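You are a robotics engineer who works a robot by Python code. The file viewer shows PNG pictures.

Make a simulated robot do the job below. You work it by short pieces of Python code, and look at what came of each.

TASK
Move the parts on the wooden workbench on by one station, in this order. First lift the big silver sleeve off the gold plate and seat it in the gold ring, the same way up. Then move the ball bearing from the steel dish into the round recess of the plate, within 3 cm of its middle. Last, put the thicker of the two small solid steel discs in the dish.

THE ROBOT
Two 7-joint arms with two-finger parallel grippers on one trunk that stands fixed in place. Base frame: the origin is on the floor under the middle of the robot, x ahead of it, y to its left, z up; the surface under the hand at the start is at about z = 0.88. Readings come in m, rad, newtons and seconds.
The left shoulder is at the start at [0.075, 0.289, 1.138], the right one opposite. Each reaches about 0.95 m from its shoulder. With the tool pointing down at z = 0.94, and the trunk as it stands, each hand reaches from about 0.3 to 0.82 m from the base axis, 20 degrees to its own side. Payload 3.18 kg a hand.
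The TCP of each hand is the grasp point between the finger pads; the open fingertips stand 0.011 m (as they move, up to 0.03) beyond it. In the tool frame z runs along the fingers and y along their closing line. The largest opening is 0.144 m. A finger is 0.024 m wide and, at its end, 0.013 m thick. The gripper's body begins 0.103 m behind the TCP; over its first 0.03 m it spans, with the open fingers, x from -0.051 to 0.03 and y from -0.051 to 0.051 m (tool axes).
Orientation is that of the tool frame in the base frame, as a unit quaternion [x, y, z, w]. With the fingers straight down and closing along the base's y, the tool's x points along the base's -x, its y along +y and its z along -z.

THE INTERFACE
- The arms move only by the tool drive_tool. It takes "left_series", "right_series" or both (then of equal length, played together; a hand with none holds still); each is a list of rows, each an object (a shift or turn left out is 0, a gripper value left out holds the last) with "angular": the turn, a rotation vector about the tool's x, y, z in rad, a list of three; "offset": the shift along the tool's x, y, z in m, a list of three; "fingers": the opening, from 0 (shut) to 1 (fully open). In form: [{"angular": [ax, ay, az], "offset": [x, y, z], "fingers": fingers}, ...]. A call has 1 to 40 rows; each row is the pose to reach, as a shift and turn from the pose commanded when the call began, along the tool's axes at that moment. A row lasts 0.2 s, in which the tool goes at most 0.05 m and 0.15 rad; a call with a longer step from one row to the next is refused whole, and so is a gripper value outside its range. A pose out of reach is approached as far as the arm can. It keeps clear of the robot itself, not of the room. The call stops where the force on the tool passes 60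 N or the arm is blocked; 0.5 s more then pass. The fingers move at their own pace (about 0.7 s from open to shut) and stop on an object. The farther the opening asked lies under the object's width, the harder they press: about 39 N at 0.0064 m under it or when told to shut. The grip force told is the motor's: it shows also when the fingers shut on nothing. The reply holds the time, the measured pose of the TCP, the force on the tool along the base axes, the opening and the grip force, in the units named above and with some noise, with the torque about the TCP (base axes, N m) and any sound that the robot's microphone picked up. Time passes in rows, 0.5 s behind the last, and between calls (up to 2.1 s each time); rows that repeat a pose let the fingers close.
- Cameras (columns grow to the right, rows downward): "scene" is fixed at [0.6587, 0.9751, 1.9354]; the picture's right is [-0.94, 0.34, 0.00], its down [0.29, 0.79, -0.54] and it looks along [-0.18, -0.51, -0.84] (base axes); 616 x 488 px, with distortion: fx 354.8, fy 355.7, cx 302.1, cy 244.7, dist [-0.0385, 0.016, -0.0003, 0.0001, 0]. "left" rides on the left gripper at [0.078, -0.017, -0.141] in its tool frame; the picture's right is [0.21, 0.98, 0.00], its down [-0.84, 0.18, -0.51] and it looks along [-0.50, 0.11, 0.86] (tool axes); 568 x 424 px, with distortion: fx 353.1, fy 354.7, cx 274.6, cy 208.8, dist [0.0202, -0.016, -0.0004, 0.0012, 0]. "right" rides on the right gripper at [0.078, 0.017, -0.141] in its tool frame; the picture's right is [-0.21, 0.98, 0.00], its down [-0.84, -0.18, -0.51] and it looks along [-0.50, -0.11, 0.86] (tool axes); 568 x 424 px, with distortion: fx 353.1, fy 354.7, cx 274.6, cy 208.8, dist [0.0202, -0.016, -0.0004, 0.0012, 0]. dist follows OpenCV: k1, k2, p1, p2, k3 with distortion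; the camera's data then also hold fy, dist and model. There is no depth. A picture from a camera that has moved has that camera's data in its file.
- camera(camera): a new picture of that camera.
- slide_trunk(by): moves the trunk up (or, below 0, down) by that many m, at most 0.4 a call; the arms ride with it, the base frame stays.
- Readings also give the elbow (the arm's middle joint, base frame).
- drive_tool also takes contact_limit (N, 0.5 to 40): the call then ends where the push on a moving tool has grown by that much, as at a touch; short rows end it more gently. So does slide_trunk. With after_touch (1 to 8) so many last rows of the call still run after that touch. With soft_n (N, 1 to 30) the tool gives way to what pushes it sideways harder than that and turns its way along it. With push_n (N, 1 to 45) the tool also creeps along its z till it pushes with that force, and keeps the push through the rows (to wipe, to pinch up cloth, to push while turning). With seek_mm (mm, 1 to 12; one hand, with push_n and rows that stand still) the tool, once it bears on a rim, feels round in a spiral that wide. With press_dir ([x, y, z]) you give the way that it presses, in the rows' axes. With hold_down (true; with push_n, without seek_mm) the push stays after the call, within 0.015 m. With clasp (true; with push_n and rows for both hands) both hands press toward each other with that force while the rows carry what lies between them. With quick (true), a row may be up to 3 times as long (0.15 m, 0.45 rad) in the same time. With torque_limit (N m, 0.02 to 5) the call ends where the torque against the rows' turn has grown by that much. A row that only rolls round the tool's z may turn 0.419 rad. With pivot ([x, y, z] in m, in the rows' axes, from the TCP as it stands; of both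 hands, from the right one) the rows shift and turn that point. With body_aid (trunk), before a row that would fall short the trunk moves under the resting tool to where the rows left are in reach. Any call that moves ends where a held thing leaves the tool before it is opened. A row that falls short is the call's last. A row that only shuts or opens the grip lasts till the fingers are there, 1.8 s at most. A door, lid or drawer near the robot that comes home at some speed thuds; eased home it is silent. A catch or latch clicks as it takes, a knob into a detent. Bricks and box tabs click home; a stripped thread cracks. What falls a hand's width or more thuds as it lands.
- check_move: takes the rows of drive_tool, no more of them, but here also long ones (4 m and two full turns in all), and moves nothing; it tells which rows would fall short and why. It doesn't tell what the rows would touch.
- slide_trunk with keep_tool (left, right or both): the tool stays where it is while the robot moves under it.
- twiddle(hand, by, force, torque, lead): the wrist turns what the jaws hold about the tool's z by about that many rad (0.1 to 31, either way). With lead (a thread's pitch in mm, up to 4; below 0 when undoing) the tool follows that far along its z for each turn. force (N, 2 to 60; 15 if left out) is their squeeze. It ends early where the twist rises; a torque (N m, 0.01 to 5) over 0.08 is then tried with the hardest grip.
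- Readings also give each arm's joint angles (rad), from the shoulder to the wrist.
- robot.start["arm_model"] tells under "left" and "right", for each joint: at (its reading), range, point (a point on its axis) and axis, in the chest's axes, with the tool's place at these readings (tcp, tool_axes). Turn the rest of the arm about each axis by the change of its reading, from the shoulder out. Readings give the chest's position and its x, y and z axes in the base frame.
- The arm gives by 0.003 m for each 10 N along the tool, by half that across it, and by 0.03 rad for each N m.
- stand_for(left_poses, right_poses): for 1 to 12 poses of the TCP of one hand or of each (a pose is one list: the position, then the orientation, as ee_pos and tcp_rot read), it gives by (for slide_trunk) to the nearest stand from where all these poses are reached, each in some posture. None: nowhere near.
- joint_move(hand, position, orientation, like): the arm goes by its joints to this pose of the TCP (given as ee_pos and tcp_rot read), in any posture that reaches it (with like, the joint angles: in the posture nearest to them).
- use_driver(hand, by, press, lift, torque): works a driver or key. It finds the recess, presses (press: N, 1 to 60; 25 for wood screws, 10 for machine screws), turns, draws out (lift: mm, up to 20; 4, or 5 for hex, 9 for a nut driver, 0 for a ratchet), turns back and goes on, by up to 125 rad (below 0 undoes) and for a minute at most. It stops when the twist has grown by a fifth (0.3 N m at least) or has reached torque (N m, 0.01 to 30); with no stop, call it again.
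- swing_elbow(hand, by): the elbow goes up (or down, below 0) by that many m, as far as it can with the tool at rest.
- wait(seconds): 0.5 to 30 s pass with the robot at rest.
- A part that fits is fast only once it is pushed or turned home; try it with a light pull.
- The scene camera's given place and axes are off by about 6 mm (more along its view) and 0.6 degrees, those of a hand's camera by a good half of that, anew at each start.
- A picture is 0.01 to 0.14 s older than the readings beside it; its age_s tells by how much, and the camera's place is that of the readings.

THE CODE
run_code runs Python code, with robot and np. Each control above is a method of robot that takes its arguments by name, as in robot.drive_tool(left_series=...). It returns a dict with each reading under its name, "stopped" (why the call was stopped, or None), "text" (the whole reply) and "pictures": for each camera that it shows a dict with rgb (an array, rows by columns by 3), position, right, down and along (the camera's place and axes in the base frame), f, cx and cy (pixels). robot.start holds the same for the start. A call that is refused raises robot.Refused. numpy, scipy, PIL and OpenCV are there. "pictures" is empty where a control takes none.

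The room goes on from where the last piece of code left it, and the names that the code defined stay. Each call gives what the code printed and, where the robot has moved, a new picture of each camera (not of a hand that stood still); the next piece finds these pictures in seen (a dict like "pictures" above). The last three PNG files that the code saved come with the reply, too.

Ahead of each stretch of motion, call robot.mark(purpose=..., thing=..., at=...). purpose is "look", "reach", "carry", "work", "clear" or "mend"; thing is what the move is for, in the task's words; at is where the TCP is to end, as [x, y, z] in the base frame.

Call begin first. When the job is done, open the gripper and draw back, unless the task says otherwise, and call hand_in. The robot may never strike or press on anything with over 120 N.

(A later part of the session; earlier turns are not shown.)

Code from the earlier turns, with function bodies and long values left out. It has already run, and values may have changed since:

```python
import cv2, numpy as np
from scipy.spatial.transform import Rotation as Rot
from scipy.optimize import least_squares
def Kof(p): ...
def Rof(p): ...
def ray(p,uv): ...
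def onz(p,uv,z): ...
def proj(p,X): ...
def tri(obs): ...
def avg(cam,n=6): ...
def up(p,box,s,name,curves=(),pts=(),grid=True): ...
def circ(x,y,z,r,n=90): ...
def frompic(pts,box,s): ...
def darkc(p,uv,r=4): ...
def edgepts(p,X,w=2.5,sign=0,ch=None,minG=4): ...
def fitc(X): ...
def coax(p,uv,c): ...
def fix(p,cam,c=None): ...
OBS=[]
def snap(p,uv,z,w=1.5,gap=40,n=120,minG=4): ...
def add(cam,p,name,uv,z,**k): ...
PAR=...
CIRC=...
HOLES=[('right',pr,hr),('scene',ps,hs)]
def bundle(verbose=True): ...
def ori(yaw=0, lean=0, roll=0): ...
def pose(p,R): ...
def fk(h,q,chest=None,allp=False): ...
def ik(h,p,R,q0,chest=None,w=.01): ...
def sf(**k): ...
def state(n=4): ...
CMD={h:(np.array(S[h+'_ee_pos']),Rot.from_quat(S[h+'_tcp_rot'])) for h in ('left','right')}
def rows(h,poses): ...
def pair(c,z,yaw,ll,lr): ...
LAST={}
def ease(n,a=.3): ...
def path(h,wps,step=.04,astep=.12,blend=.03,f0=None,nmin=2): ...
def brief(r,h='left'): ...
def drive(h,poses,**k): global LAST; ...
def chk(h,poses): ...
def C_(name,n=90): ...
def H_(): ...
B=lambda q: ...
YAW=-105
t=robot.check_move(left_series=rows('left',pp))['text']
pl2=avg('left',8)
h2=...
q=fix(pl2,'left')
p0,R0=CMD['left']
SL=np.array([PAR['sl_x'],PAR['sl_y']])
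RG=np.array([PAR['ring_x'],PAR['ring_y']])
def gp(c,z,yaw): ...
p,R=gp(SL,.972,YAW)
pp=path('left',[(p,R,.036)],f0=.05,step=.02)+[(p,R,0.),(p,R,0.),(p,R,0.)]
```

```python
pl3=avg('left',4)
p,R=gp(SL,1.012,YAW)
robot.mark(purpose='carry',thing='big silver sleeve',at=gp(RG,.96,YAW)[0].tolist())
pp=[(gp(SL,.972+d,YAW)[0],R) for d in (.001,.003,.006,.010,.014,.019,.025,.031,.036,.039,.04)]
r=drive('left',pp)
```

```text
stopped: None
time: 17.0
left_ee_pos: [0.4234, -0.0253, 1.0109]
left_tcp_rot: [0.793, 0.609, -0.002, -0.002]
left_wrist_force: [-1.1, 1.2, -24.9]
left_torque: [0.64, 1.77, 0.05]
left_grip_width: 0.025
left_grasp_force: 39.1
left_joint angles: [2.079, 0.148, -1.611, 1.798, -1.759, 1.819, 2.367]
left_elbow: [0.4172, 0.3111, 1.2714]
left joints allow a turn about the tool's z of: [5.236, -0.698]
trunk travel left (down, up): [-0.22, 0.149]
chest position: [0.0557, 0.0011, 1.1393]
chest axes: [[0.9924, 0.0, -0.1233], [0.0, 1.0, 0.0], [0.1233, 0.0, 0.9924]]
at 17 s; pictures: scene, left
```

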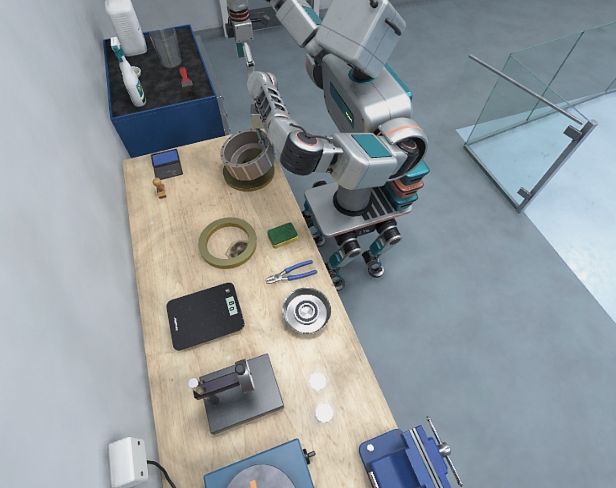

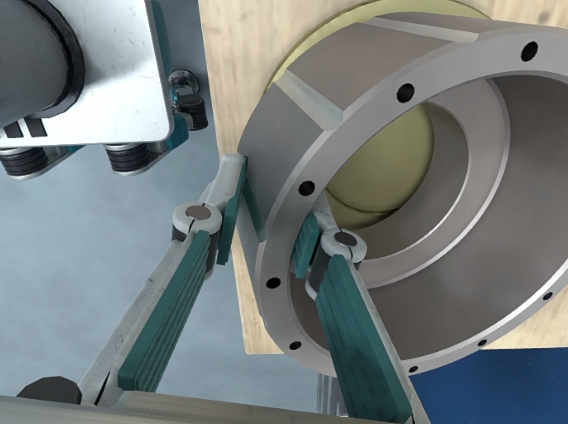

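```python
pl4=avg('left',6);pr4=avg('right',4);ps4=avg('scene',4)
def slpose(p,hl,cam='left'):
    q=fix(p,cam);a=np.radians([h[0] for h in hl]);M=np.c_[.0899*np.cos(a),.0899*np.sin(a),0*a]
    uv=np.array([darkc(p,darkc(p,h[1],h[2]),h[2]) for h in hl])
    f=lambda v:(proj(q,Rot.from_rotvec(v[3:]).apply(M)+v[:3])-uv).ravel()
    c0=CMD['left'][0]+CMD['left'][1].apply([0,.09,-.025])
    r=least_squares(f,np.r_[c0,0,0,0.01]);print('top centre',r.x[:3],'rotvec deg',np.degrees(r.x[3:]),'rms',r.fun.std().round(2));return r.x[:3],Rot.from_rotvec(r.x[3:])
slpose(pl3,[(120,(395,97),13),(150,(288,193),11),(180,(259,289),9),(210,(287,358),7),(270,(429,411),5),(300,(520,396),5)])
HL=[(90,(530,51),12),(120,(405,93),12),(150,(306.5,188),10),(180,(273,283),8),(210,(295,345),7),(300,(482,343),5),(330,(547,296),5)]
slpose(seen['left'],HL)
c4,R4=slpose(pl4,HL)
def sc(c,R,dz,r): return R.apply(circ(0,0,dz,r))+c
print('foot lowest',sc(c4,R4,-.102,.073)[:,2].min())
up(fix(pr4,'right'),(370,0,568,220),4,'a.png',[sc(c4,R4,-.002,.098),sc(c4,R4,-.102,.073)])
up(fix(ps4,'scene'),(205,115,295,205),10,'b.png')
up(fix(pl4,'left'),(170,0,568,400),2.5,'c.png',[C_('pl_b')])
```

```text
top centre [ 0.5097 -0.0506  0.9985] rotvec deg [ 0.145  -0.1707 -0.7435] rms 0.08
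top centre [ 0.5127 -0.0534  1.0142] rotvec deg [ 1.8382 13.7856 -3.2857] rms 0.07
top centre [ 0.5127 -0.0534  1.0142] rotvec deg [ 1.8381 13.7858 -3.2856] rms 0.07
foot lowest 0.8976878042224037
at 17 s; pictures: a.png, b.png, c.png
```

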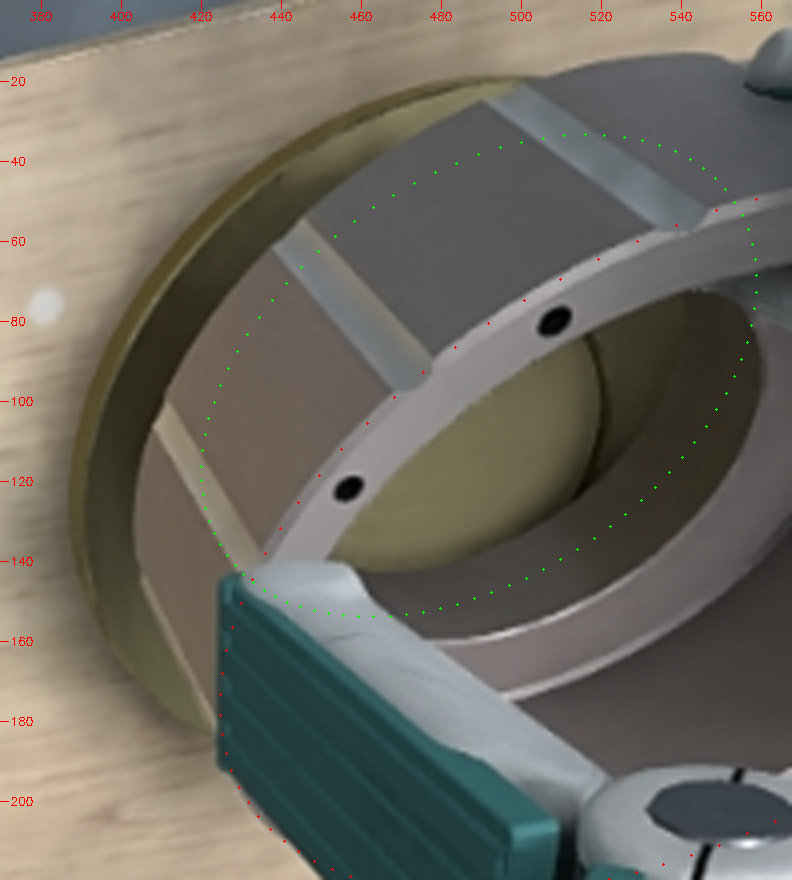

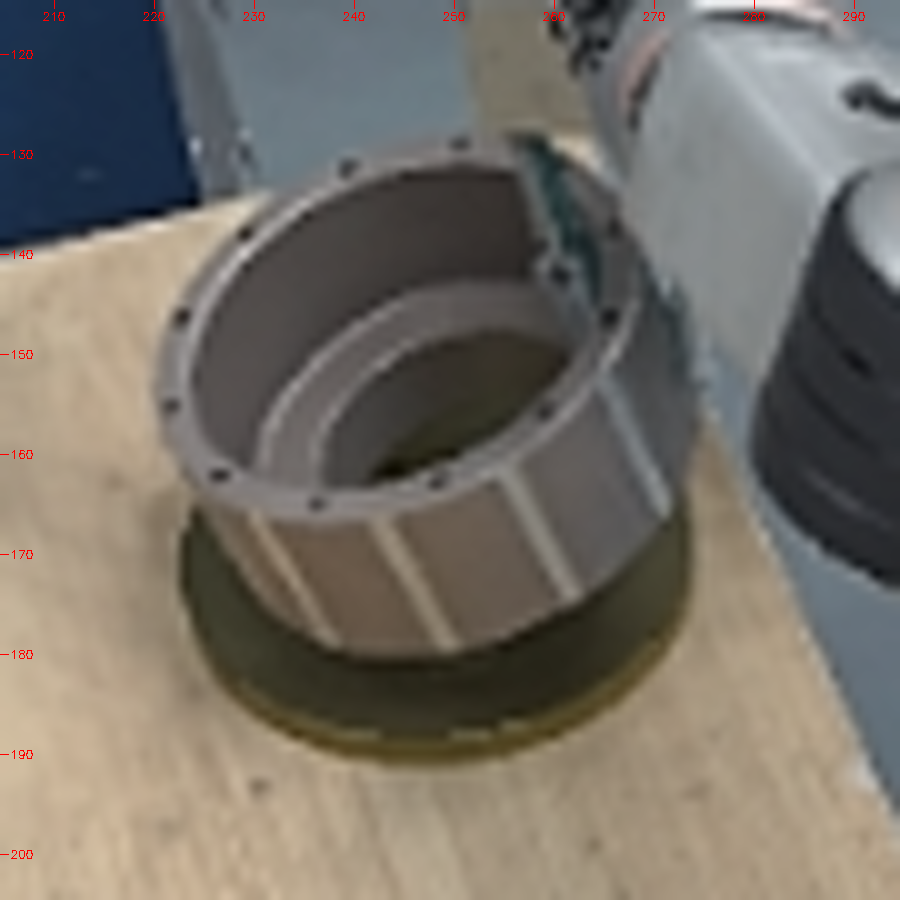

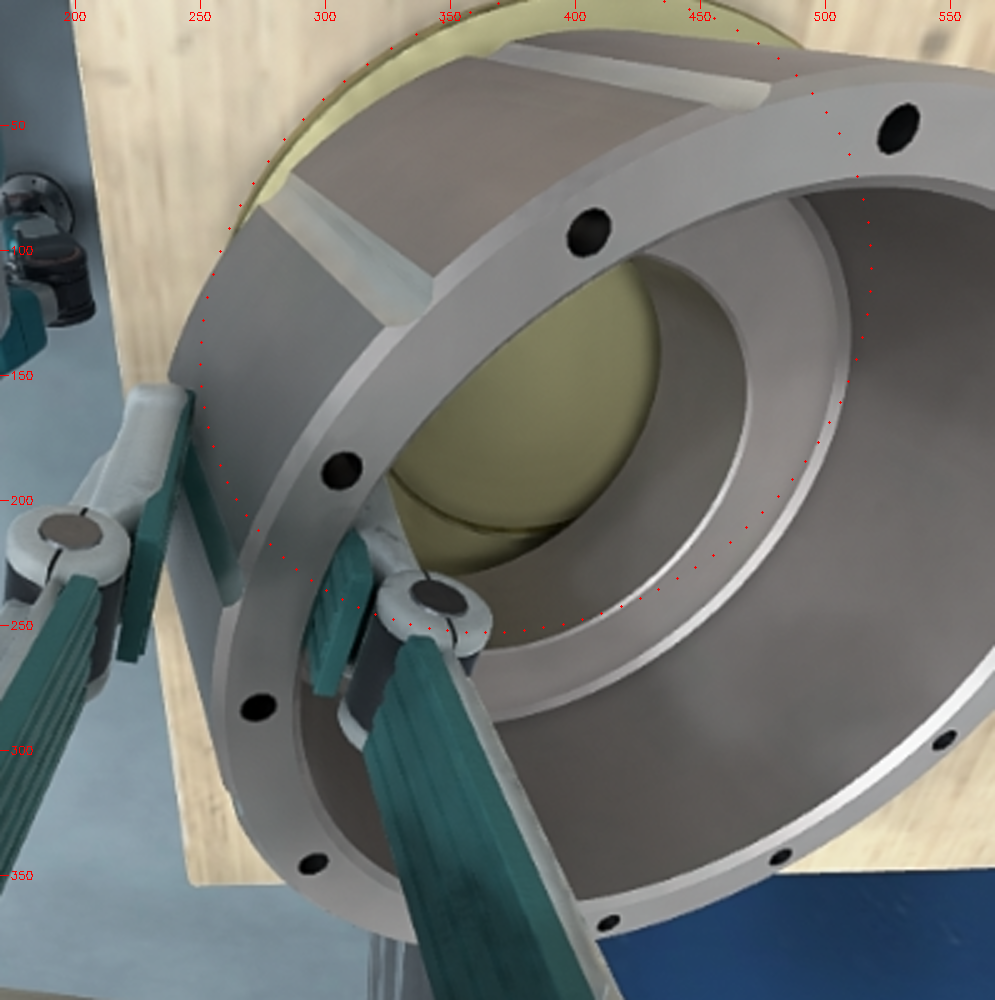

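```python
FLIP=Rot.from_euler('z',180,degrees=True)
def gr(c,z,phi,lean,flip=False):
    u=np.array([np.cos(np.radians(phi)),np.sin(np.radians(phi))]);t=np.array([-u[1],u[0]])
    R=ori(phi-270,lean)
    return np.array([*(c+u*.0877-t*.002),z]),(R*FLIP if flip else R)
qr=np.array(LAST['right_joint angles'])
def ikfree(h,p,R,q0,w=.01):
    def f(q):
        P,T=fk(h,q);return np.r_[(P-p),.3*(Rot.from_matrix(T)*R.inv()).as_rotvec(),w*(q-q0)]
    r=least_squares(f,q0);return r.x,round(np.linalg.norm(r.fun[:6]),4)
for phi in (300,322.5):
    q,e=ikfree('right',*gr(SL,.987,phi,36),qr);print(phi,q,e)
    print('  ring',ikfree('right',*gr(RG,1.0,297,36),q))
for flip in (False,True):
  for phi in (300,322.5):
    for lean in (30,33,36,40):
        seq=[gr(SL,1.06,phi,lean,flip),gr(SL,.987,phi,lean,flip),gr(SL,1.017,phi,lean,flip),gr((SL+RG)/2,1.017,(phi+297)/2,lean,flip),gr(RG,1.017,297,lean,flip),gr(RG,.97,297,lean,flip)]
        if flip: seq=[(np.array([.48,-.22,1.14]),ori(-75))]+seq
        print(flip,phi,lean,robot.check_move(right_series=rows('right',seq))['text'][:260])
```

```text
300 [ 1.9336  0.8025 -1.6724  2.2332 -2.3045  1.3659 -2.5099] 0.0008
  ring (array([ 1.8528, -0.1879, -1.6238,  1.0083, -2.2128,  1.3254, -2.6916]), np.float64(0.0016))
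322.5 [ 1.8893  0.8014 -1.6547  2.034  -1.9515  1.1364 -3.0714] 0.0007
  ring (array([ 1.901 , -0.1943, -1.7054,  1.0031, -2.1052,  1.2639, -2.6626]), np.float64(0.0011))
False 300 30 right hand would fall short: row 4, 5, 6 (row 4: the arm would meet the other arm; short by 0.06 m and 0.0 rad; the last pose is in reach with the trunk moved by -0.2 m; with body_aid the robot looks for a place from which the rows are in reach)
False 300 33 right hand would fall short: row 4, 5, 6 (row 4: the arm would meet the other arm; short by 0.061 m and 0.0 rad; the last pose is in reach with the trunk moved by -0.15 m; with body_aid the robot looks for a place from which the rows are in reach)
False 300 36 right hand would fall short: row 4, 5, 6 (row 4: the arm would meet the other arm; short by 0.065 m and 0.0 rad; another posture of the arm reaches the last pose; with body_aid the robot looks for a place from which the rows are in reach)
False 300 40 right hand would fall short: row 4, 5, 6 (row 4: the arm would meet the other arm; short by 0.069 m and 0.0 rad; another posture of the arm reaches the last pose; with body_aid the robot looks for a place from which the rows are in reach)
False 322.5 30 right hand would fall short: row 1, 2, 3, 5, 6 (row 1: joint 7 at its end (1 is at the shoulder); short by 0.088 m and 0.349 rad; the last pose is in reach with the trunk moved by -0.2 m; with body_aid the robot looks for a place from which the rows are in rea
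False 322.5 33 right hand would fall short: row 1, 2, 3, 5, 6 (row 1: joint 7 at its end (1 is at the shoulder); short by 0.067 m and 0.262 rad; the last pose is in reach with the trunk moved by -0.15 m; with body_aid the robot looks for a place from which the rows are in re
False 322.5 36 right hand would fall short: row 1, 2, 5, 6 (row 1: joint 7 at its end (1 is at the shoulder); short by 0.044 m and 0.175 rad; another posture of the arm reaches the last pose; with body_aid the robot looks for a place from which the rows are in reach)
False 322.5 40 right hand would fall short: row 1, 5 (row 1: joint 7 at its end (1 is at the shoulder); short by 0.015 m and 0.07 rad; another posture of the arm reaches the last pose; with body_aid the robot looks for a place from which the rows are in reach)
True 300 30 right hand would fall short: row 5, 6, 7 (row 5: the arm would meet the other arm; short by 0.066 m and 0.0 rad; the last pose is in reach with the trunk moved by -0.1 m; with body_aid the robot looks for a place from which the rows are in reach)
True 300 33 right hand would fall short: row 5, 6, 7 (row 5: the arm would meet the other arm; short by 0.065 m and 0.0 rad; the last pose is in reach with the trunk moved by -0.1 m; with body_aid the robot looks for a place from which the rows are in reach)
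True 300 36 right hand would fall short: row 5, 6, 7 (row 5: the arm would meet the other arm; short by 0.065 m and 0.0 rad; the last pose is in reach with the trunk moved by -0.1 m; with body_aid the robot looks for a place from which the rows are in reach)
True 300 40 right hand would fall short: row 5, 6, 7 (row 5: the arm would meet the other arm; short by 0.07 m and 0.0 rad; the last pose is in reach with the trunk moved by 0.05 m; with body_aid the robot looks for a place from which the rows are in reach)
True 322.5 30 right hand would fall short: row 6, 7 (row 6: the arm would meet the robot's body; short by 0.007 m and 0.017 rad; the last pose is in reach with the trunk moved by -0.1 m; with body_aid the robot looks for a place from which the rows are in reach)
True 322.5 33 right hand would fall short: row 6, 7 (row 6: the arm would meet the other arm; short by 0.004 m and 0.0 rad; the last pose is in reach with the trunk moved by -0.1 m; with body_aid the robot looks for a place from which the rows are in reach)
True 322.5 36 right hand would fall short: row 7 (row 7: the arm would meet the other arm; short by 0.044 m and 0.0 rad; the last pose is in reach with the trunk moved by -0.1 m; with body_aid the robot looks for a place from which the rows are in reach)
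True 322.5 40 right hand would fall short: row 7 (row 7: the arm would meet the other arm; short by 0.023 m and 0.0 rad; the last pose is in reach with the trunk moved by 0.05 m; with body_aid the robot looks for a place from which the rows are in reach)
at 17 s; pictures: scene
```

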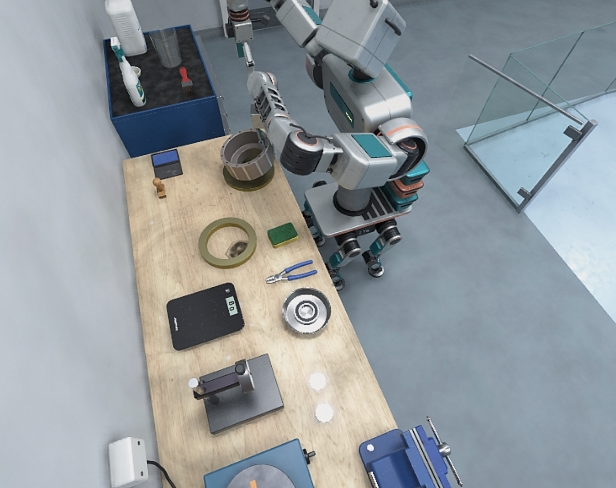

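```python
def both(c,dz,psi,lean,phiR=303.75,flip=False):
    return gp(c,.972+dz,168.5+psi-270),gr(c,.987+dz,phiR+psi,lean,flip)
def chk2(seq): return robot.check_move(left_series=rows('left',[s[0] for s in seq]),right_series=rows('right',[s[1] for s in seq]))['text']
import re
def short(t): return ' | '.join(re.sub(r'; (another|no clear|with body).*','',l).replace('hand would fall short','') for l in t.split('\n'))
for lean in (33,36,40):
  for ps1 in (-20,-10,-3.5,5):
    a=both(SL,0,-3.5,lean)
    seq=[(a[0],gr(SL,1.06,300.25,lean)),a,both(SL,.025,-3.5,lean)]+[both(SL+(RG-SL)*s,.025,-3.5+(ps1+3.5)*s,lean) for s in (.25,.5,.75,.9,1)]+[both(RG,-.016,ps1,lean),both(RG+[.006,.008],0,ps1,lean)]
    print(lean,ps1,short(chk2(seq)))
```

```text
33 -20 right : row 10 (row 10: the arm would meet the robot's body; short by 0.006 m and 0.0 rad
33 -10 every row is in reach
33 -3.5 every row is in reach
33 5 right : row 8, 9, 10 (row 8: the arm would meet the robot's body; short by 0.02 m and 0.017 rad; the last pose is in reach with the trunk moved by -0.1 m
36 -20 every row is in reach
36 -10 every row is in reach
36 -3.5 every row is in reach
36 5 right : row 10 (row 10: the arm would meet the robot's body; short by 0.007 m and 0.0 rad; the last pose is in reach with the trunk moved by -0.1 m
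40 -20 every row is in reach
40 -10 every row is in reach
40 -3.5 every row is in reach
40 5 every row is in reach
at 17 s; pictures: scene
```

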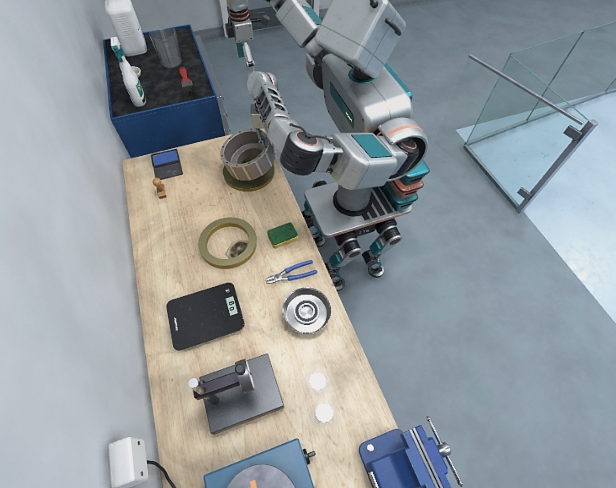

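```python
foot=sc(c4,R4,-.102,.073);K=foot[foot[:,2].argmin()]
n=R4.apply([0,0,1]);ax=np.cross(n,[0,0,1]);Rl=Rot.from_rotvec(ax/np.linalg.norm(ax)*np.arccos(n[2]))
pm=np.array(LAST['left_ee_pos']);pL=K+Rl.apply(pm-K);cN=K+Rl.apply(c4-K)
print(K,pL,cN,(Rl*R4).as_rotvec(degrees=True))
pL[2]=.973
LEAN=37
pR,RR=gr(cN[:2],1.045,300.4,LEAN)
pr_=path('right',[(pR+[-.01,-.006,.035],RR,.052),(pR,RR,.05)],f0=.144,step=.03,astep=.09,blend=.03)
N=len(pr_);p0,R0=CMD['left']
pl_=[(p0+(pL-p0)*s,R0) for s in ease(N,.4)]
def drive2(pl_,pr_,**k):
    global LAST
    r=robot.drive_tool(left_series=rows('left',pl_),right_series=rows('right',pr_),**k);LAST=r
    for h,q in (('left',pl_),('right',pr_)):
        CMD[h]=(np.array(r[h+'_ee_pos']),Rot.from_quat(r[h+'_tcp_rot'])) if r['stopped'] or 'soft_n' in k else (np.array(q[-1][0],float),q[-1][1])
    print('stopped',r['stopped']);print(r['text']);return r
t=chk2(list(zip(pl_,pr_))+[(pl_[-1],gr(cN[:2],.987,300.4,LEAN))]);print(N,t)
if 'every row' in t and 'short' not in t:
    robot.mark(purpose='mend',thing='big silver sleeve',at=gr(cN[:2],.987,300.4,LEAN)[0].tolist())
    r=drive2(pl_,pr_)
```

```text
[ 0.5588 -0.0584  0.8977] [ 0.4006 -0.0216  0.9742] [ 0.4863 -0.0491  0.9997] [-0.     -0.     -3.3018]
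14 every row is in reach
stopped None
time: 20.9
left_ee_pos: [0.4021, -0.0224, 0.9765]
left_tcp_rot: [0.795, 0.606, 0.011, 0.009]
left_wrist_force: [5.8, -3.0, -8.5]
left_torque: [0.91, 1.02, -0.23]
left_grip_width: 0.0145
left_grasp_force: 38.5
left_joint angles: [2.03, 0.155, -1.627, 1.918, -1.829, 1.756, 2.501]
left_elbow: [0.4172, 0.3157, 1.2571]
right_ee_pos: [0.5267, -0.126, 1.0445]
right_tcp_rot: [-0.247, 0.916, 0.084, 0.306]
right_wrist_force: [-0.5, 0.2, 0.5]
right_torque: [-0.01, 0.04, 0.01]
right_grip_width: 0.0511
right_grasp_force: 0.0
right_joint angles: [2.094, 0.815, -1.66, 2.279, -2.169, 1.395, -2.501]
right_elbow: [0.3274, -0.5319, 1.2403]
left joints allow a turn about the tool's z of: [5.411, -0.524]
right joints allow a turn about the tool's z of: [6.109, -0.698]
trunk travel left (down, up): [-0.22, 0.149]
chest position: [0.0554, 0.0008, 1.1394]
chest axes: [[0.9924, 0.0001, -0.123], [0.0, 1.0, 0.0003], [0.123, -0.0003, 0.9924]]
at 21 s; pictures: scene, right, left
```

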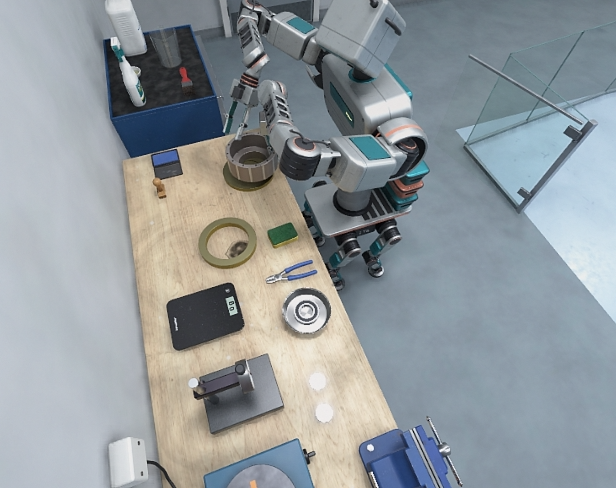

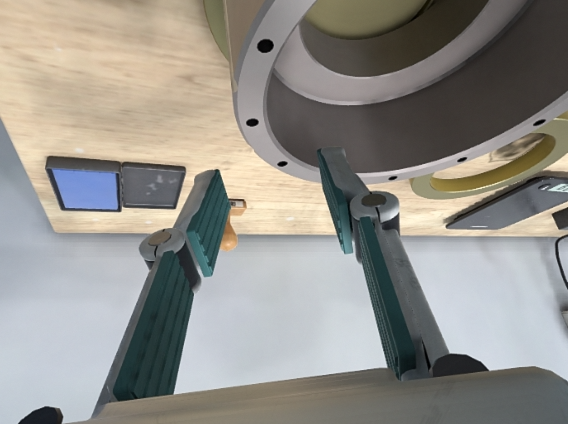

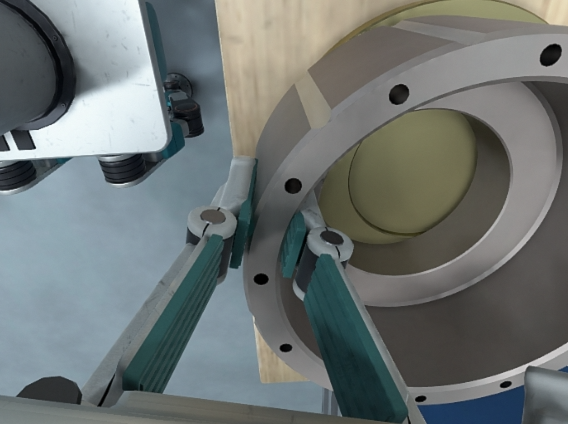

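```python
pl5=avg('left',4);pr5=avg('right',4)
HL=[(90,(551,55),15),(120,(398,94),13),(150,(293,186),11),(180,(261,279),9),(210,(286,348),7),(270,(420,398),6),(300,(505,384),6)]
c5,R5=slpose(pl5,HL)
HR=[(270,(265,46),10),(300,(252,123),7),(330,(282,164),6),(30,(393,177),4),(60,(462,159),5),(90,(539,122),6)]
c5r,R5r=slpose(pr5,HR,'right')
for h in ('left','right'):
    print(h,np.array(LAST[h+'_ee_pos'])-CMD[h][0],(Rot.from_quat(LAST[h+'_tcp_rot'])*CMD[h][1].inv()).as_rotvec(degrees=True))
print('foot z',sc(c5,R5,-.102,.073)[:,2].min(),sc(c5,R5,-.102,.073)[:,2].max())
up(fix(pl5,'left'),(170,0,568,400),2.5,'c.png',[C_('pl_b'),circ(PAR['pl_x'],PAR['pl_y'],.8976,.0515)])
up(fix(pr5,'right'),(190,0,568,260),3,'a.png',[C_('pl_b'),C_('ring_i'),C_('ring_o')])
```

```text
top centre [ 0.4881 -0.0507  1.0001] rotvec deg [ 0.1018 -0.1848 -3.787 ] rms 0.04
top centre [ 0.4863 -0.0511  0.9969] rotvec deg [ 0.0412 -0.0682 -3.9555] rms 0.03
left [ 0.0015 -0.0008  0.0035] [-0.0509 -1.6284 -0.366 ]
right [-0.0023 -0.0002 -0.0005] [ 0.1281  0.0899 -0.166 ]
foot z 0.8978454932875196 0.8983830111998906
at 21 s; pictures: c.png, a.png
```

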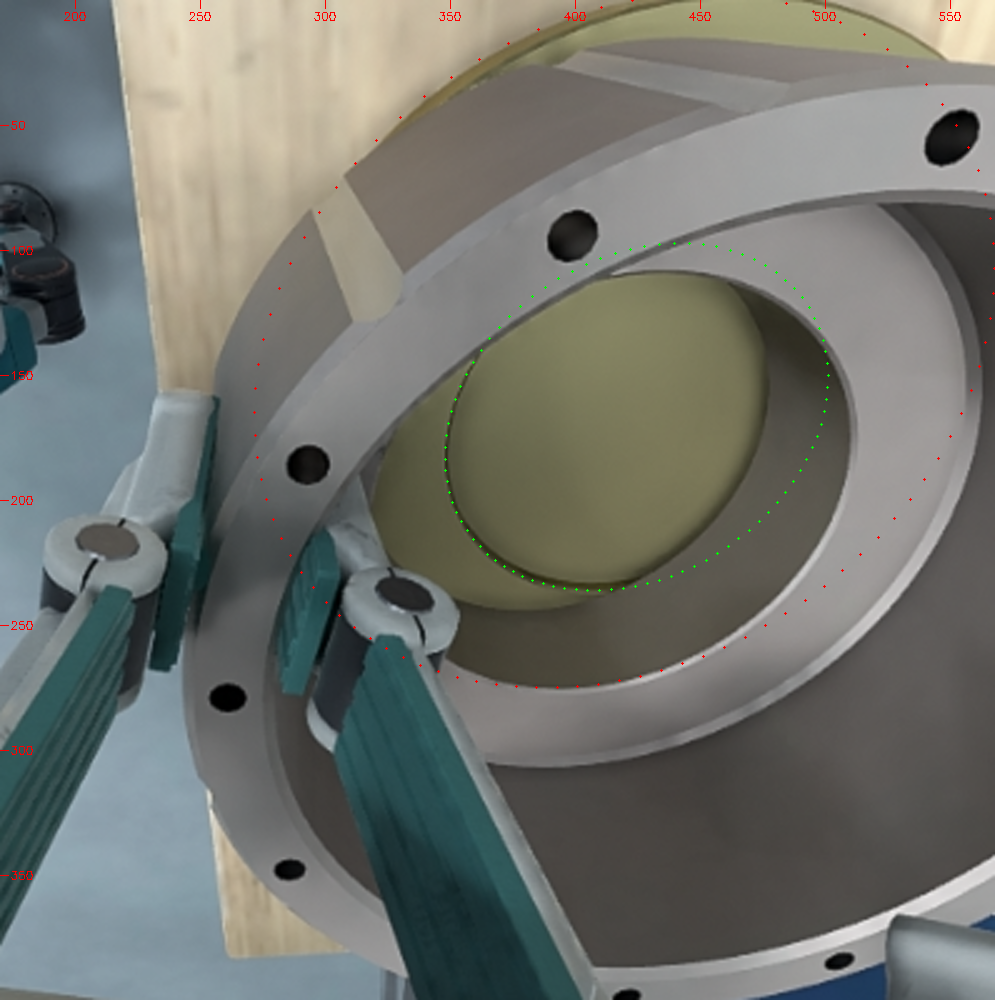

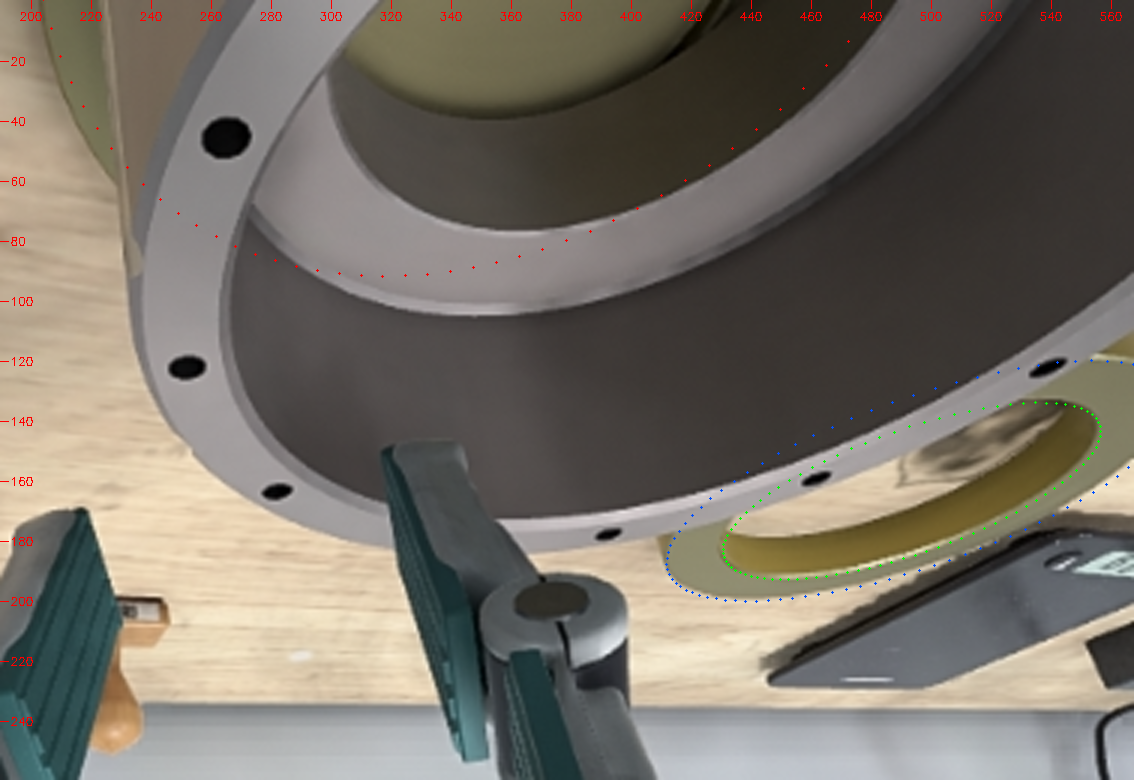

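```python
def sync(h): CMD[h]=(np.array(LAST[h+'_ee_pos']),Rot.from_quat(LAST[h+'_tcp_rot']))
sync('right')
S2=np.array([.4872,-.051])
p,R=gr(S2,.986,299.9,LEAN)
pp=path('right',[(p,R,.04)],f0=.05,step=.018)+[(p,R,0.),(p,R,0.),(p,R,0.)]
robot.mark(purpose='reach',thing='big silver sleeve',at=p.tolist())
r=drive('right',pp);print(r['text'])
```

```text
stopped: None
time: 23.3
right_ee_pos: [0.5285, -0.1277, 0.9847]
right_tcp_rot: [-0.246, 0.917, 0.08, 0.305]
right_wrist_force: [-2.3, 3.8, -0.6]
right_mean force: [-2.54, 3.72, 0.37]
right_torque: [-0.09, -0.07, 0.07]
right_grip_width: 0.017
right_grasp_force: 38.7
right_joint angles: [1.991, 0.815, -1.735, 2.323, -2.337, 1.346, -2.407]
right_elbow: [0.3365, -0.5317, 1.212]
right joints allow a turn about the tool's z of: [5.934, -1.222]
trunk travel left (down, up): [-0.22, 0.149]
chest position: [0.0553, 0.0011, 1.1393]
chest axes: [[0.9924, 0.0, -0.1228], [0.0, 1.0, 0.0], [0.1228, 0.0, 0.9924]]
time: 23.3
left_ee_pos: [0.4017, -0.0226, 0.9766]
left_tcp_rot: [0.795, 0.607, 0.01, 0.011]
left_wrist_force: [5.1, -3.2, -8.8]
left_mean force: [4.05, -3.41, -9.62]
left_torque: [0.51, 1.24, -0.33]
left_grip_width: 0.0145
left_grasp_force: 38.8
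left_joint angles: [2.028, 0.155, -1.625, 1.918, -1.827, 1.754, 2.501]
left_elbow: [0.418, 0.3134, 1.2562]
right_ee_pos: [0.5285, -0.1277, 0.9847]
right_tcp_rot: [-0.246, 0.917, 0.08, 0.305]
right_wrist_force: [-2.3, 3.8, -0.6]
right_mean force: [-2.54, 3.72, 0.37]
right_torque: [-0.09, -0.07, 0.07]
right_grip_width: 0.017
right_grasp_force: 38.7
right_joint angles: [1.991, 0.815, -1.735, 2.323, -2.337, 1.346, -2.407]
right_elbow: [0.3365, -0.5317, 1.212]
right joints allow a turn about the tool's z of: [5.934, -1.222]
trunk travel left (down, up): [-0.22, 0.149]
chest position: [0.0553, 0.0011, 1.1393]
chest axes: [[0.9924, 0.0, -0.1228], [0.0, 1.0, 0.0], [0.1228, 0.0, 0.9924]]
at 23 s; pictures: scene, right
```

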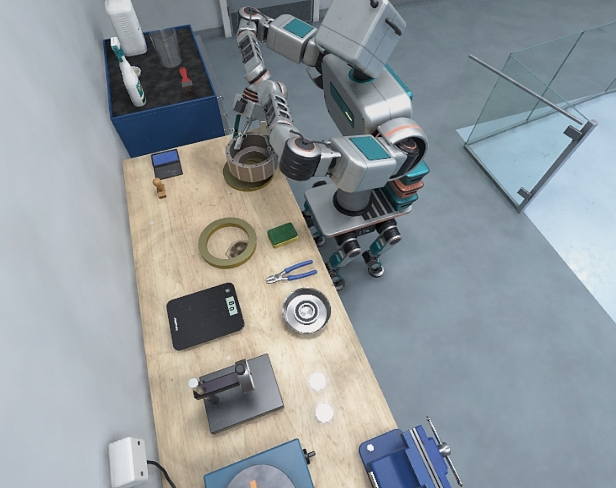

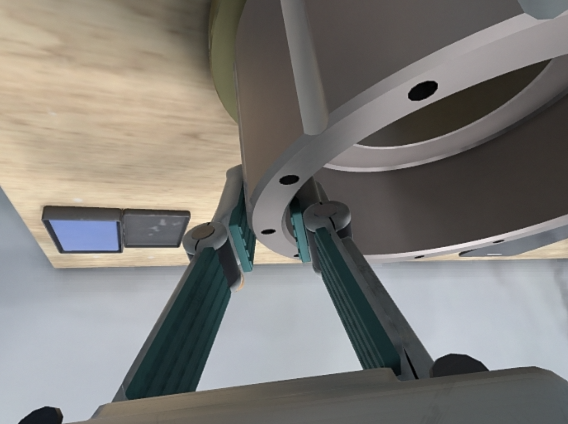

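```python
def rigid(ds,rots=None,c=None):
    o={}
    for h in ('left','right'):
        p0,R0=CMD[h];o[h]=[]
        for i,d in enumerate(ds):
            if rots is None: o[h].append((p0+d,R0))
            else: o[h].append((c+rots[i].apply(p0-c)+d,rots[i]*R0))
    return o['left'],o['right']
robot.mark(purpose='carry',thing='big silver sleeve',at=gp(RG,.958,YAW-6)[0].tolist())
r=drive2(*rigid([np.array([0,0,.03*s]) for s in ease(7,.45)]))
```

```text
stopped None
time: 25.1
left_ee_pos: [0.4024, -0.0223, 1.0041]
left_tcp_rot: [0.794, 0.607, 0.002, 0.01]
left_wrist_force: [3.1, -2.5, -18.4]
left_torque: [0.27, 1.11, -0.1]
left_grip_width: 0.0145
left_grasp_force: 38.6
left_joint angles: [2.065, 0.166, -1.59, 1.899, -1.787, 1.789, 2.463]
left_elbow: [0.4154, 0.3168, 1.2673]
right_ee_pos: [0.5297, -0.1277, 1.011]
right_tcp_rot: [-0.247, 0.919, 0.077, 0.298]
right_wrist_force: [-2.4, 2.9, -9.0]
right_torque: [-0.39, 0.15, 0.0]
right_grip_width: 0.017
right_grasp_force: 38.5
right_joint angles: [2.046, 0.806, -1.7, 2.297, -2.246, 1.381, -2.463]
right_elbow: [0.3337, -0.5284, 1.2306]
left joints allow a turn about the tool's z of: [5.411, -0.524]
right joints allow a turn about the tool's z of: [6.109, -1.047]
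trunk travel left (down, up): [-0.22, 0.149]
chest position: [0.0561, 0.0009, 1.1392]
chest axes: [[0.9923, 0.0, -0.1237], [0.0, 1.0, 0.0002], [0.1237, -0.0002, 0.9923]]
at 25 s; pictures: scene, right, left
```

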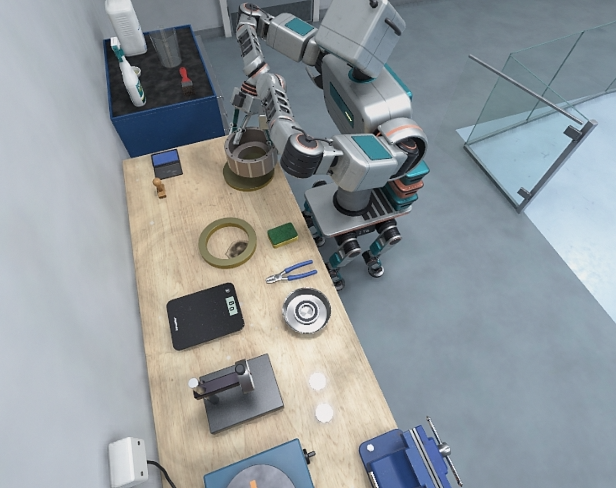

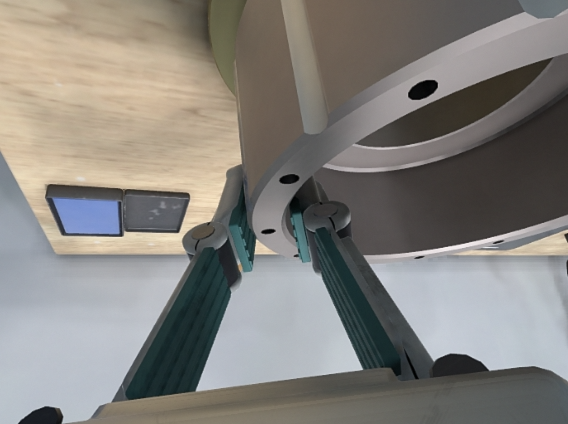

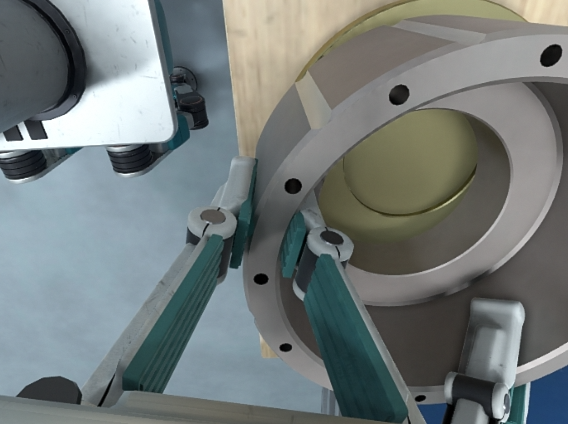

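```python
HL=HL[:6]
pl6=avg('left',4);c6,R6=slpose(pl6,HL)
def leveller(R):
    n=R.apply([0,0,1]);ax=np.cross(n,[0,0,1]);return Rot.from_rotvec(ax/np.linalg.norm(ax)*np.arccos(n[2]))
Rt=Rot.from_euler('z',-6,degrees=True)*leveller(R6)
tgt=np.array([*RG,1.017]);D=tgt-c6
ss=ease(20,.35)
ds=[np.array([D[0]*s,D[1]*s,0])+[0,0,.004*np.sin(np.pi*s)+D[2]*(.5-.5*np.cos(np.pi*np.clip((i-13)/6,0,1)))] for i,s in enumerate(ss)]
rots=[Rot.from_rotvec(Rt.as_rotvec()*s) for s in ss]
a,b=rigid(ds,rots,c6)
dn=lambda q:(q[0]-[0,0,.035],q[1])
t=chk2(list(zip(a,b))+[(dn(a[-1]),dn(b[-1]))]);print(t)
if 'every row' in t and 'short' not in t:
    robot.mark(purpose='carry',thing='big silver sleeve',at=dn(a[-1])[0].tolist())
    r=drive2(a,b)
```

```text
top centre [ 0.4865 -0.0509  1.0252] rotvec deg [-0.2984  0.3881 -3.8269] rms 0.08
every row is in reach
stopped None
time: 29.7
left_ee_pos: [0.5885, 0.2987, 0.9922]
left_tcp_rot: [0.825, 0.564, 0.01, 0.01]
left_wrist_force: [0.9, -5.2, -18.0]
left_torque: [0.29, 0.99, -0.31]
left_grip_width: 0.0145
left_grasp_force: 39.2
left_joint angles: [2.143, 0.791, -1.909, 1.679, -1.854, 1.819, 1.457]
left_elbow: [0.3309, 0.5272, 1.2496]
right_ee_pos: [0.7037, 0.1803, 1.0008]
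right_tcp_rot: [-0.201, 0.929, 0.061, 0.305]
right_wrist_force: [-1.0, 4.5, -10.2]
right_torque: [-0.37, 0.16, -0.04]
right_grip_width: 0.017
right_grasp_force: 38.4
right_joint angles: [1.887, -0.206, -1.667, 1.016, -2.204, 1.339, -2.618]
right_elbow: [0.419, -0.1838, 1.2027]
left joints allow a turn about the tool's z of: [4.363, -1.571]
right joints allow a turn about the tool's z of: [5.934, 0.0]
trunk travel left (down, up): [-0.22, 0.149]
chest position: [0.0582, 0.0002, 1.1399]
chest axes: [[0.9923, -0.0001, -0.1237], [0.0, 1.0, -0.0009], [0.1237, 0.0009, 0.9923]]
at 30 s; pictures: scene, right, left
```

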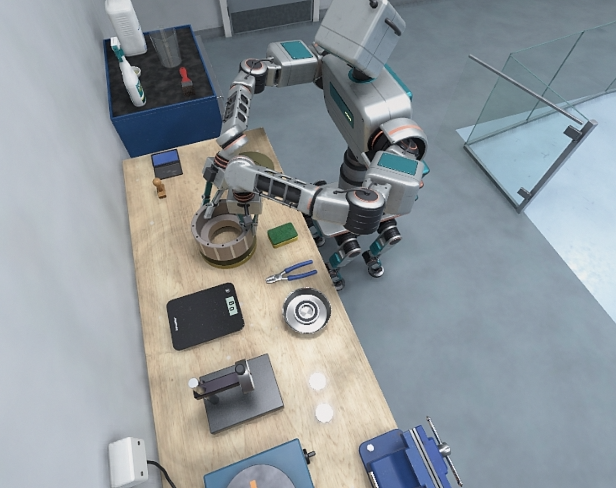

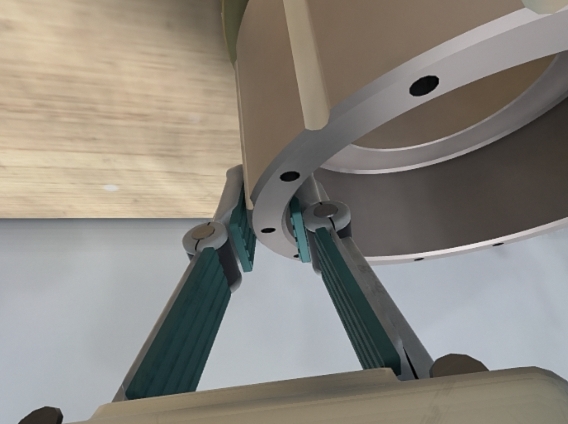

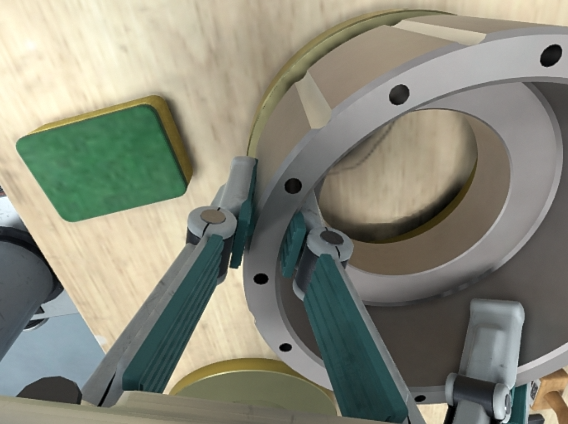

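```python
pl7=avg('left',8);ps7=avg('scene',6);c7,R7=slpose(pl7,HL)
print('foot centre',c7+R7.apply([0,0,-.102]),'ring',RG)
up(fix(pl7,'left'),(235,0,500,260),4,'a.png',[C_('ring_ob',150),C_('ring_ib',150),C_('ring_o',150),sc(c7,R7,-.102,.0565)])
up(fix(ps7,'scene'),(185,195,270,280),11,'b.png',[C_('ring_ob'),R7.apply(circ(0,0,0,.0899,12))+c7])
```

```text
top centre [0.6701 0.2624 1.0141] rotvec deg [ 0.2625 -0.3998 -9.8514] rms 0.11
foot centre [0.6708 0.2628 0.9121] ring [0.6692 0.2596]
at 30 s; pictures: a.png, b.png
```

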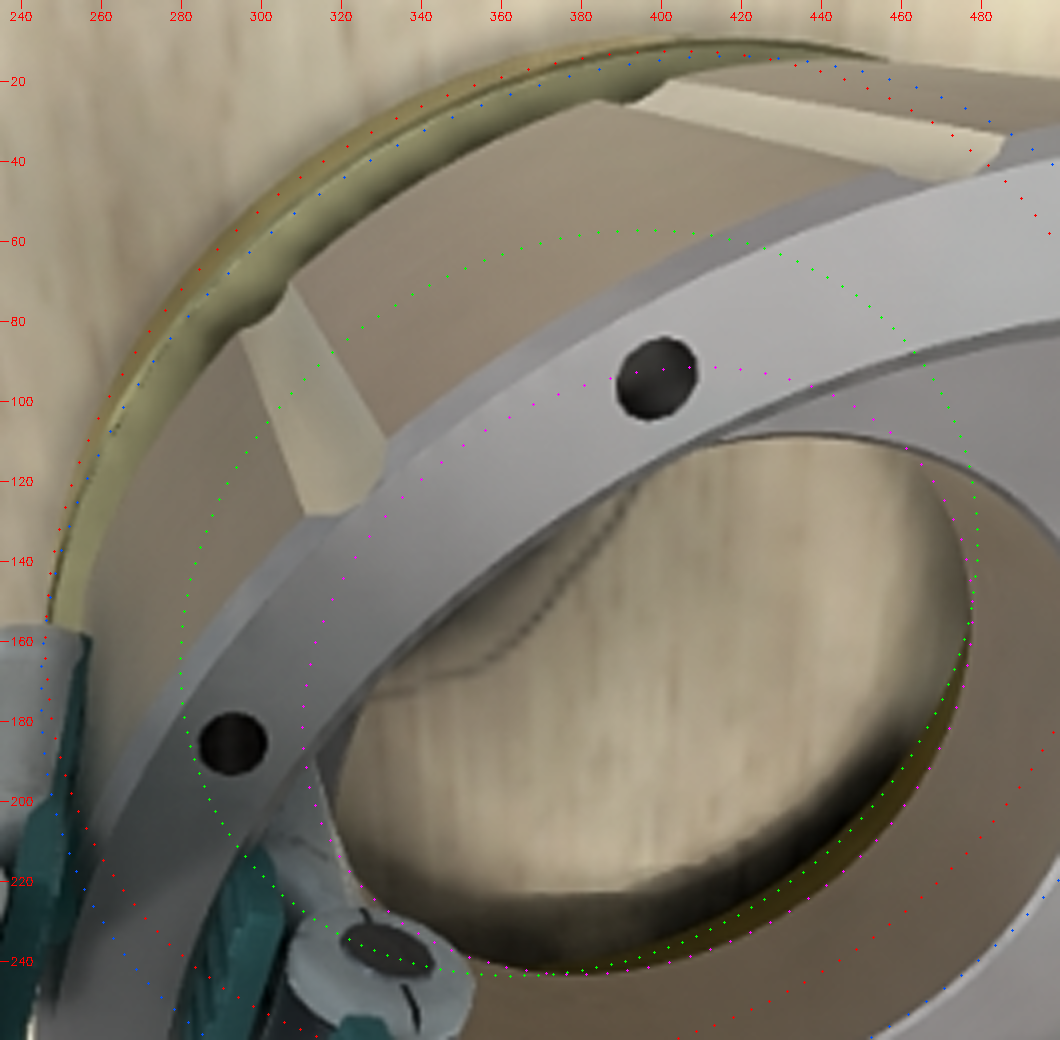

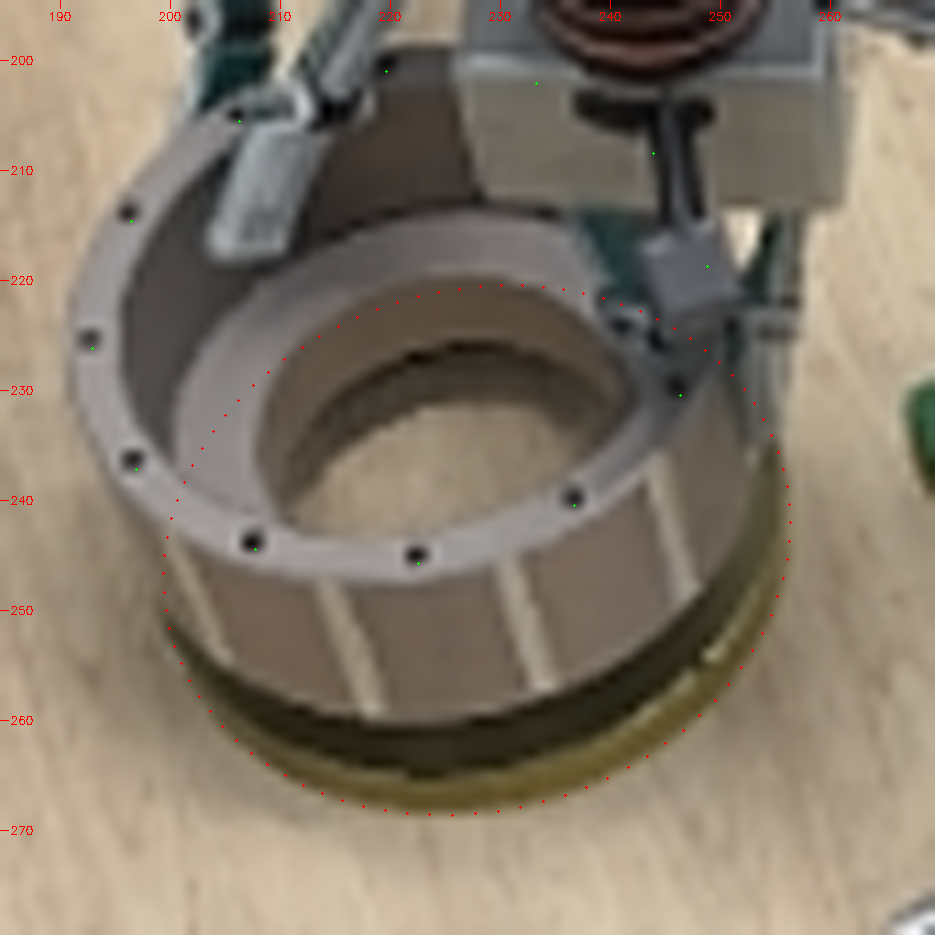

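```python
q=fix(pl7,'left')
def arc(x,y,z,r,a0,a1,n=360):
    C=circ(x,y,z,r,n);a=np.arange(n)*360/n;return C,((a-a0)%360<=(a1-a0)%360)
C,m=arc(.6705,.2622,.882,.1006,118,175);e,G=edgepts(q,C,2.,sign=1,ch=[-.5,-.5,1.6]);uv=proj(q,C);m&=(uv[:,0]<385)&(uv[:,1]<130)&(G>2);e1=e[m]
C,m=arc(.6705,.2622,.882,.0751,270,350);e,G=edgepts(q,C,2.5,sign=1,ch=[1,0,-.8]);uv=proj(q,C);m&=(uv[:,0]>405)&(uv[:,1]>175)&(G>2);e2=e[m]
C,m=arc(.6705,.2622,.9035,.1006,60,118);e,G=edgepts(q,C,2.5,sign=1);uv=proj(q,C);m&=(uv[:,0]>425)&(uv[:,0]<453)&(G>2);e3=e[m]
print(len(e1),len(e2),len(e3))
def f(v,z=None):
    z=v[2] if z is None else z
    return np.concatenate([np.linalg.norm(onz(q,e,z+dz)[:,:2]-v[:2],axis=1)-r for e,dz,r in ((e1,0,.1006),(e2,0,.0751),(e3,.0215,.1006))])
r=least_squares(f,[.67,.262,.882],loss='cauchy',f_scale=.0003);print(r.x,r.fun.std())
ringL=r.x
print(least_squares(lambda v:f(v,.882),[.67,.262],loss='cauchy',f_scale=.0003).x)
up(q,(235,0,500,260),4,'a.png',[],np.r_[e1,e2,e3][::2])
hs7=np.array([darkc(ps7,u,2) for u in frompic([(128,212),(90,340),(133,460),(252,541),(416,554),(573,497)],(185,195),11)])
qs_=fix(ps7,'scene');Hh=R7.apply(circ(0,0,0,.0899,12))+c7
X=onz(qs_,hs7,c7[2]);print('scene - left',np.mean([x-Hh[np.linalg.norm(Hh-x,axis=1).argmin()] for x in X],0))
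for o in OBS:
    if o[0]=='scene' and o[2].startswith('ring'): print(o[2],fitc(onz(qs_,o[3],PAR[CIRC[o[2]][2]])))
```

```text
39 54 9
[0.67   0.2617 0.8813] 0.00020084925909657909
[0.6698 0.2619]
scene - left [ 0.0002 -0.0035 -0.0005]
ring_o [0.6689 0.2598 0.1007 0.0005]
ring_i [0.6689 0.2595 0.0748 0.0005]
ring_ib [0.6693 0.2595 0.075  0.0003]
ring_ob [0.6694 0.2591 0.1009 0.0002]
at 30 s; pictures: a.png
```

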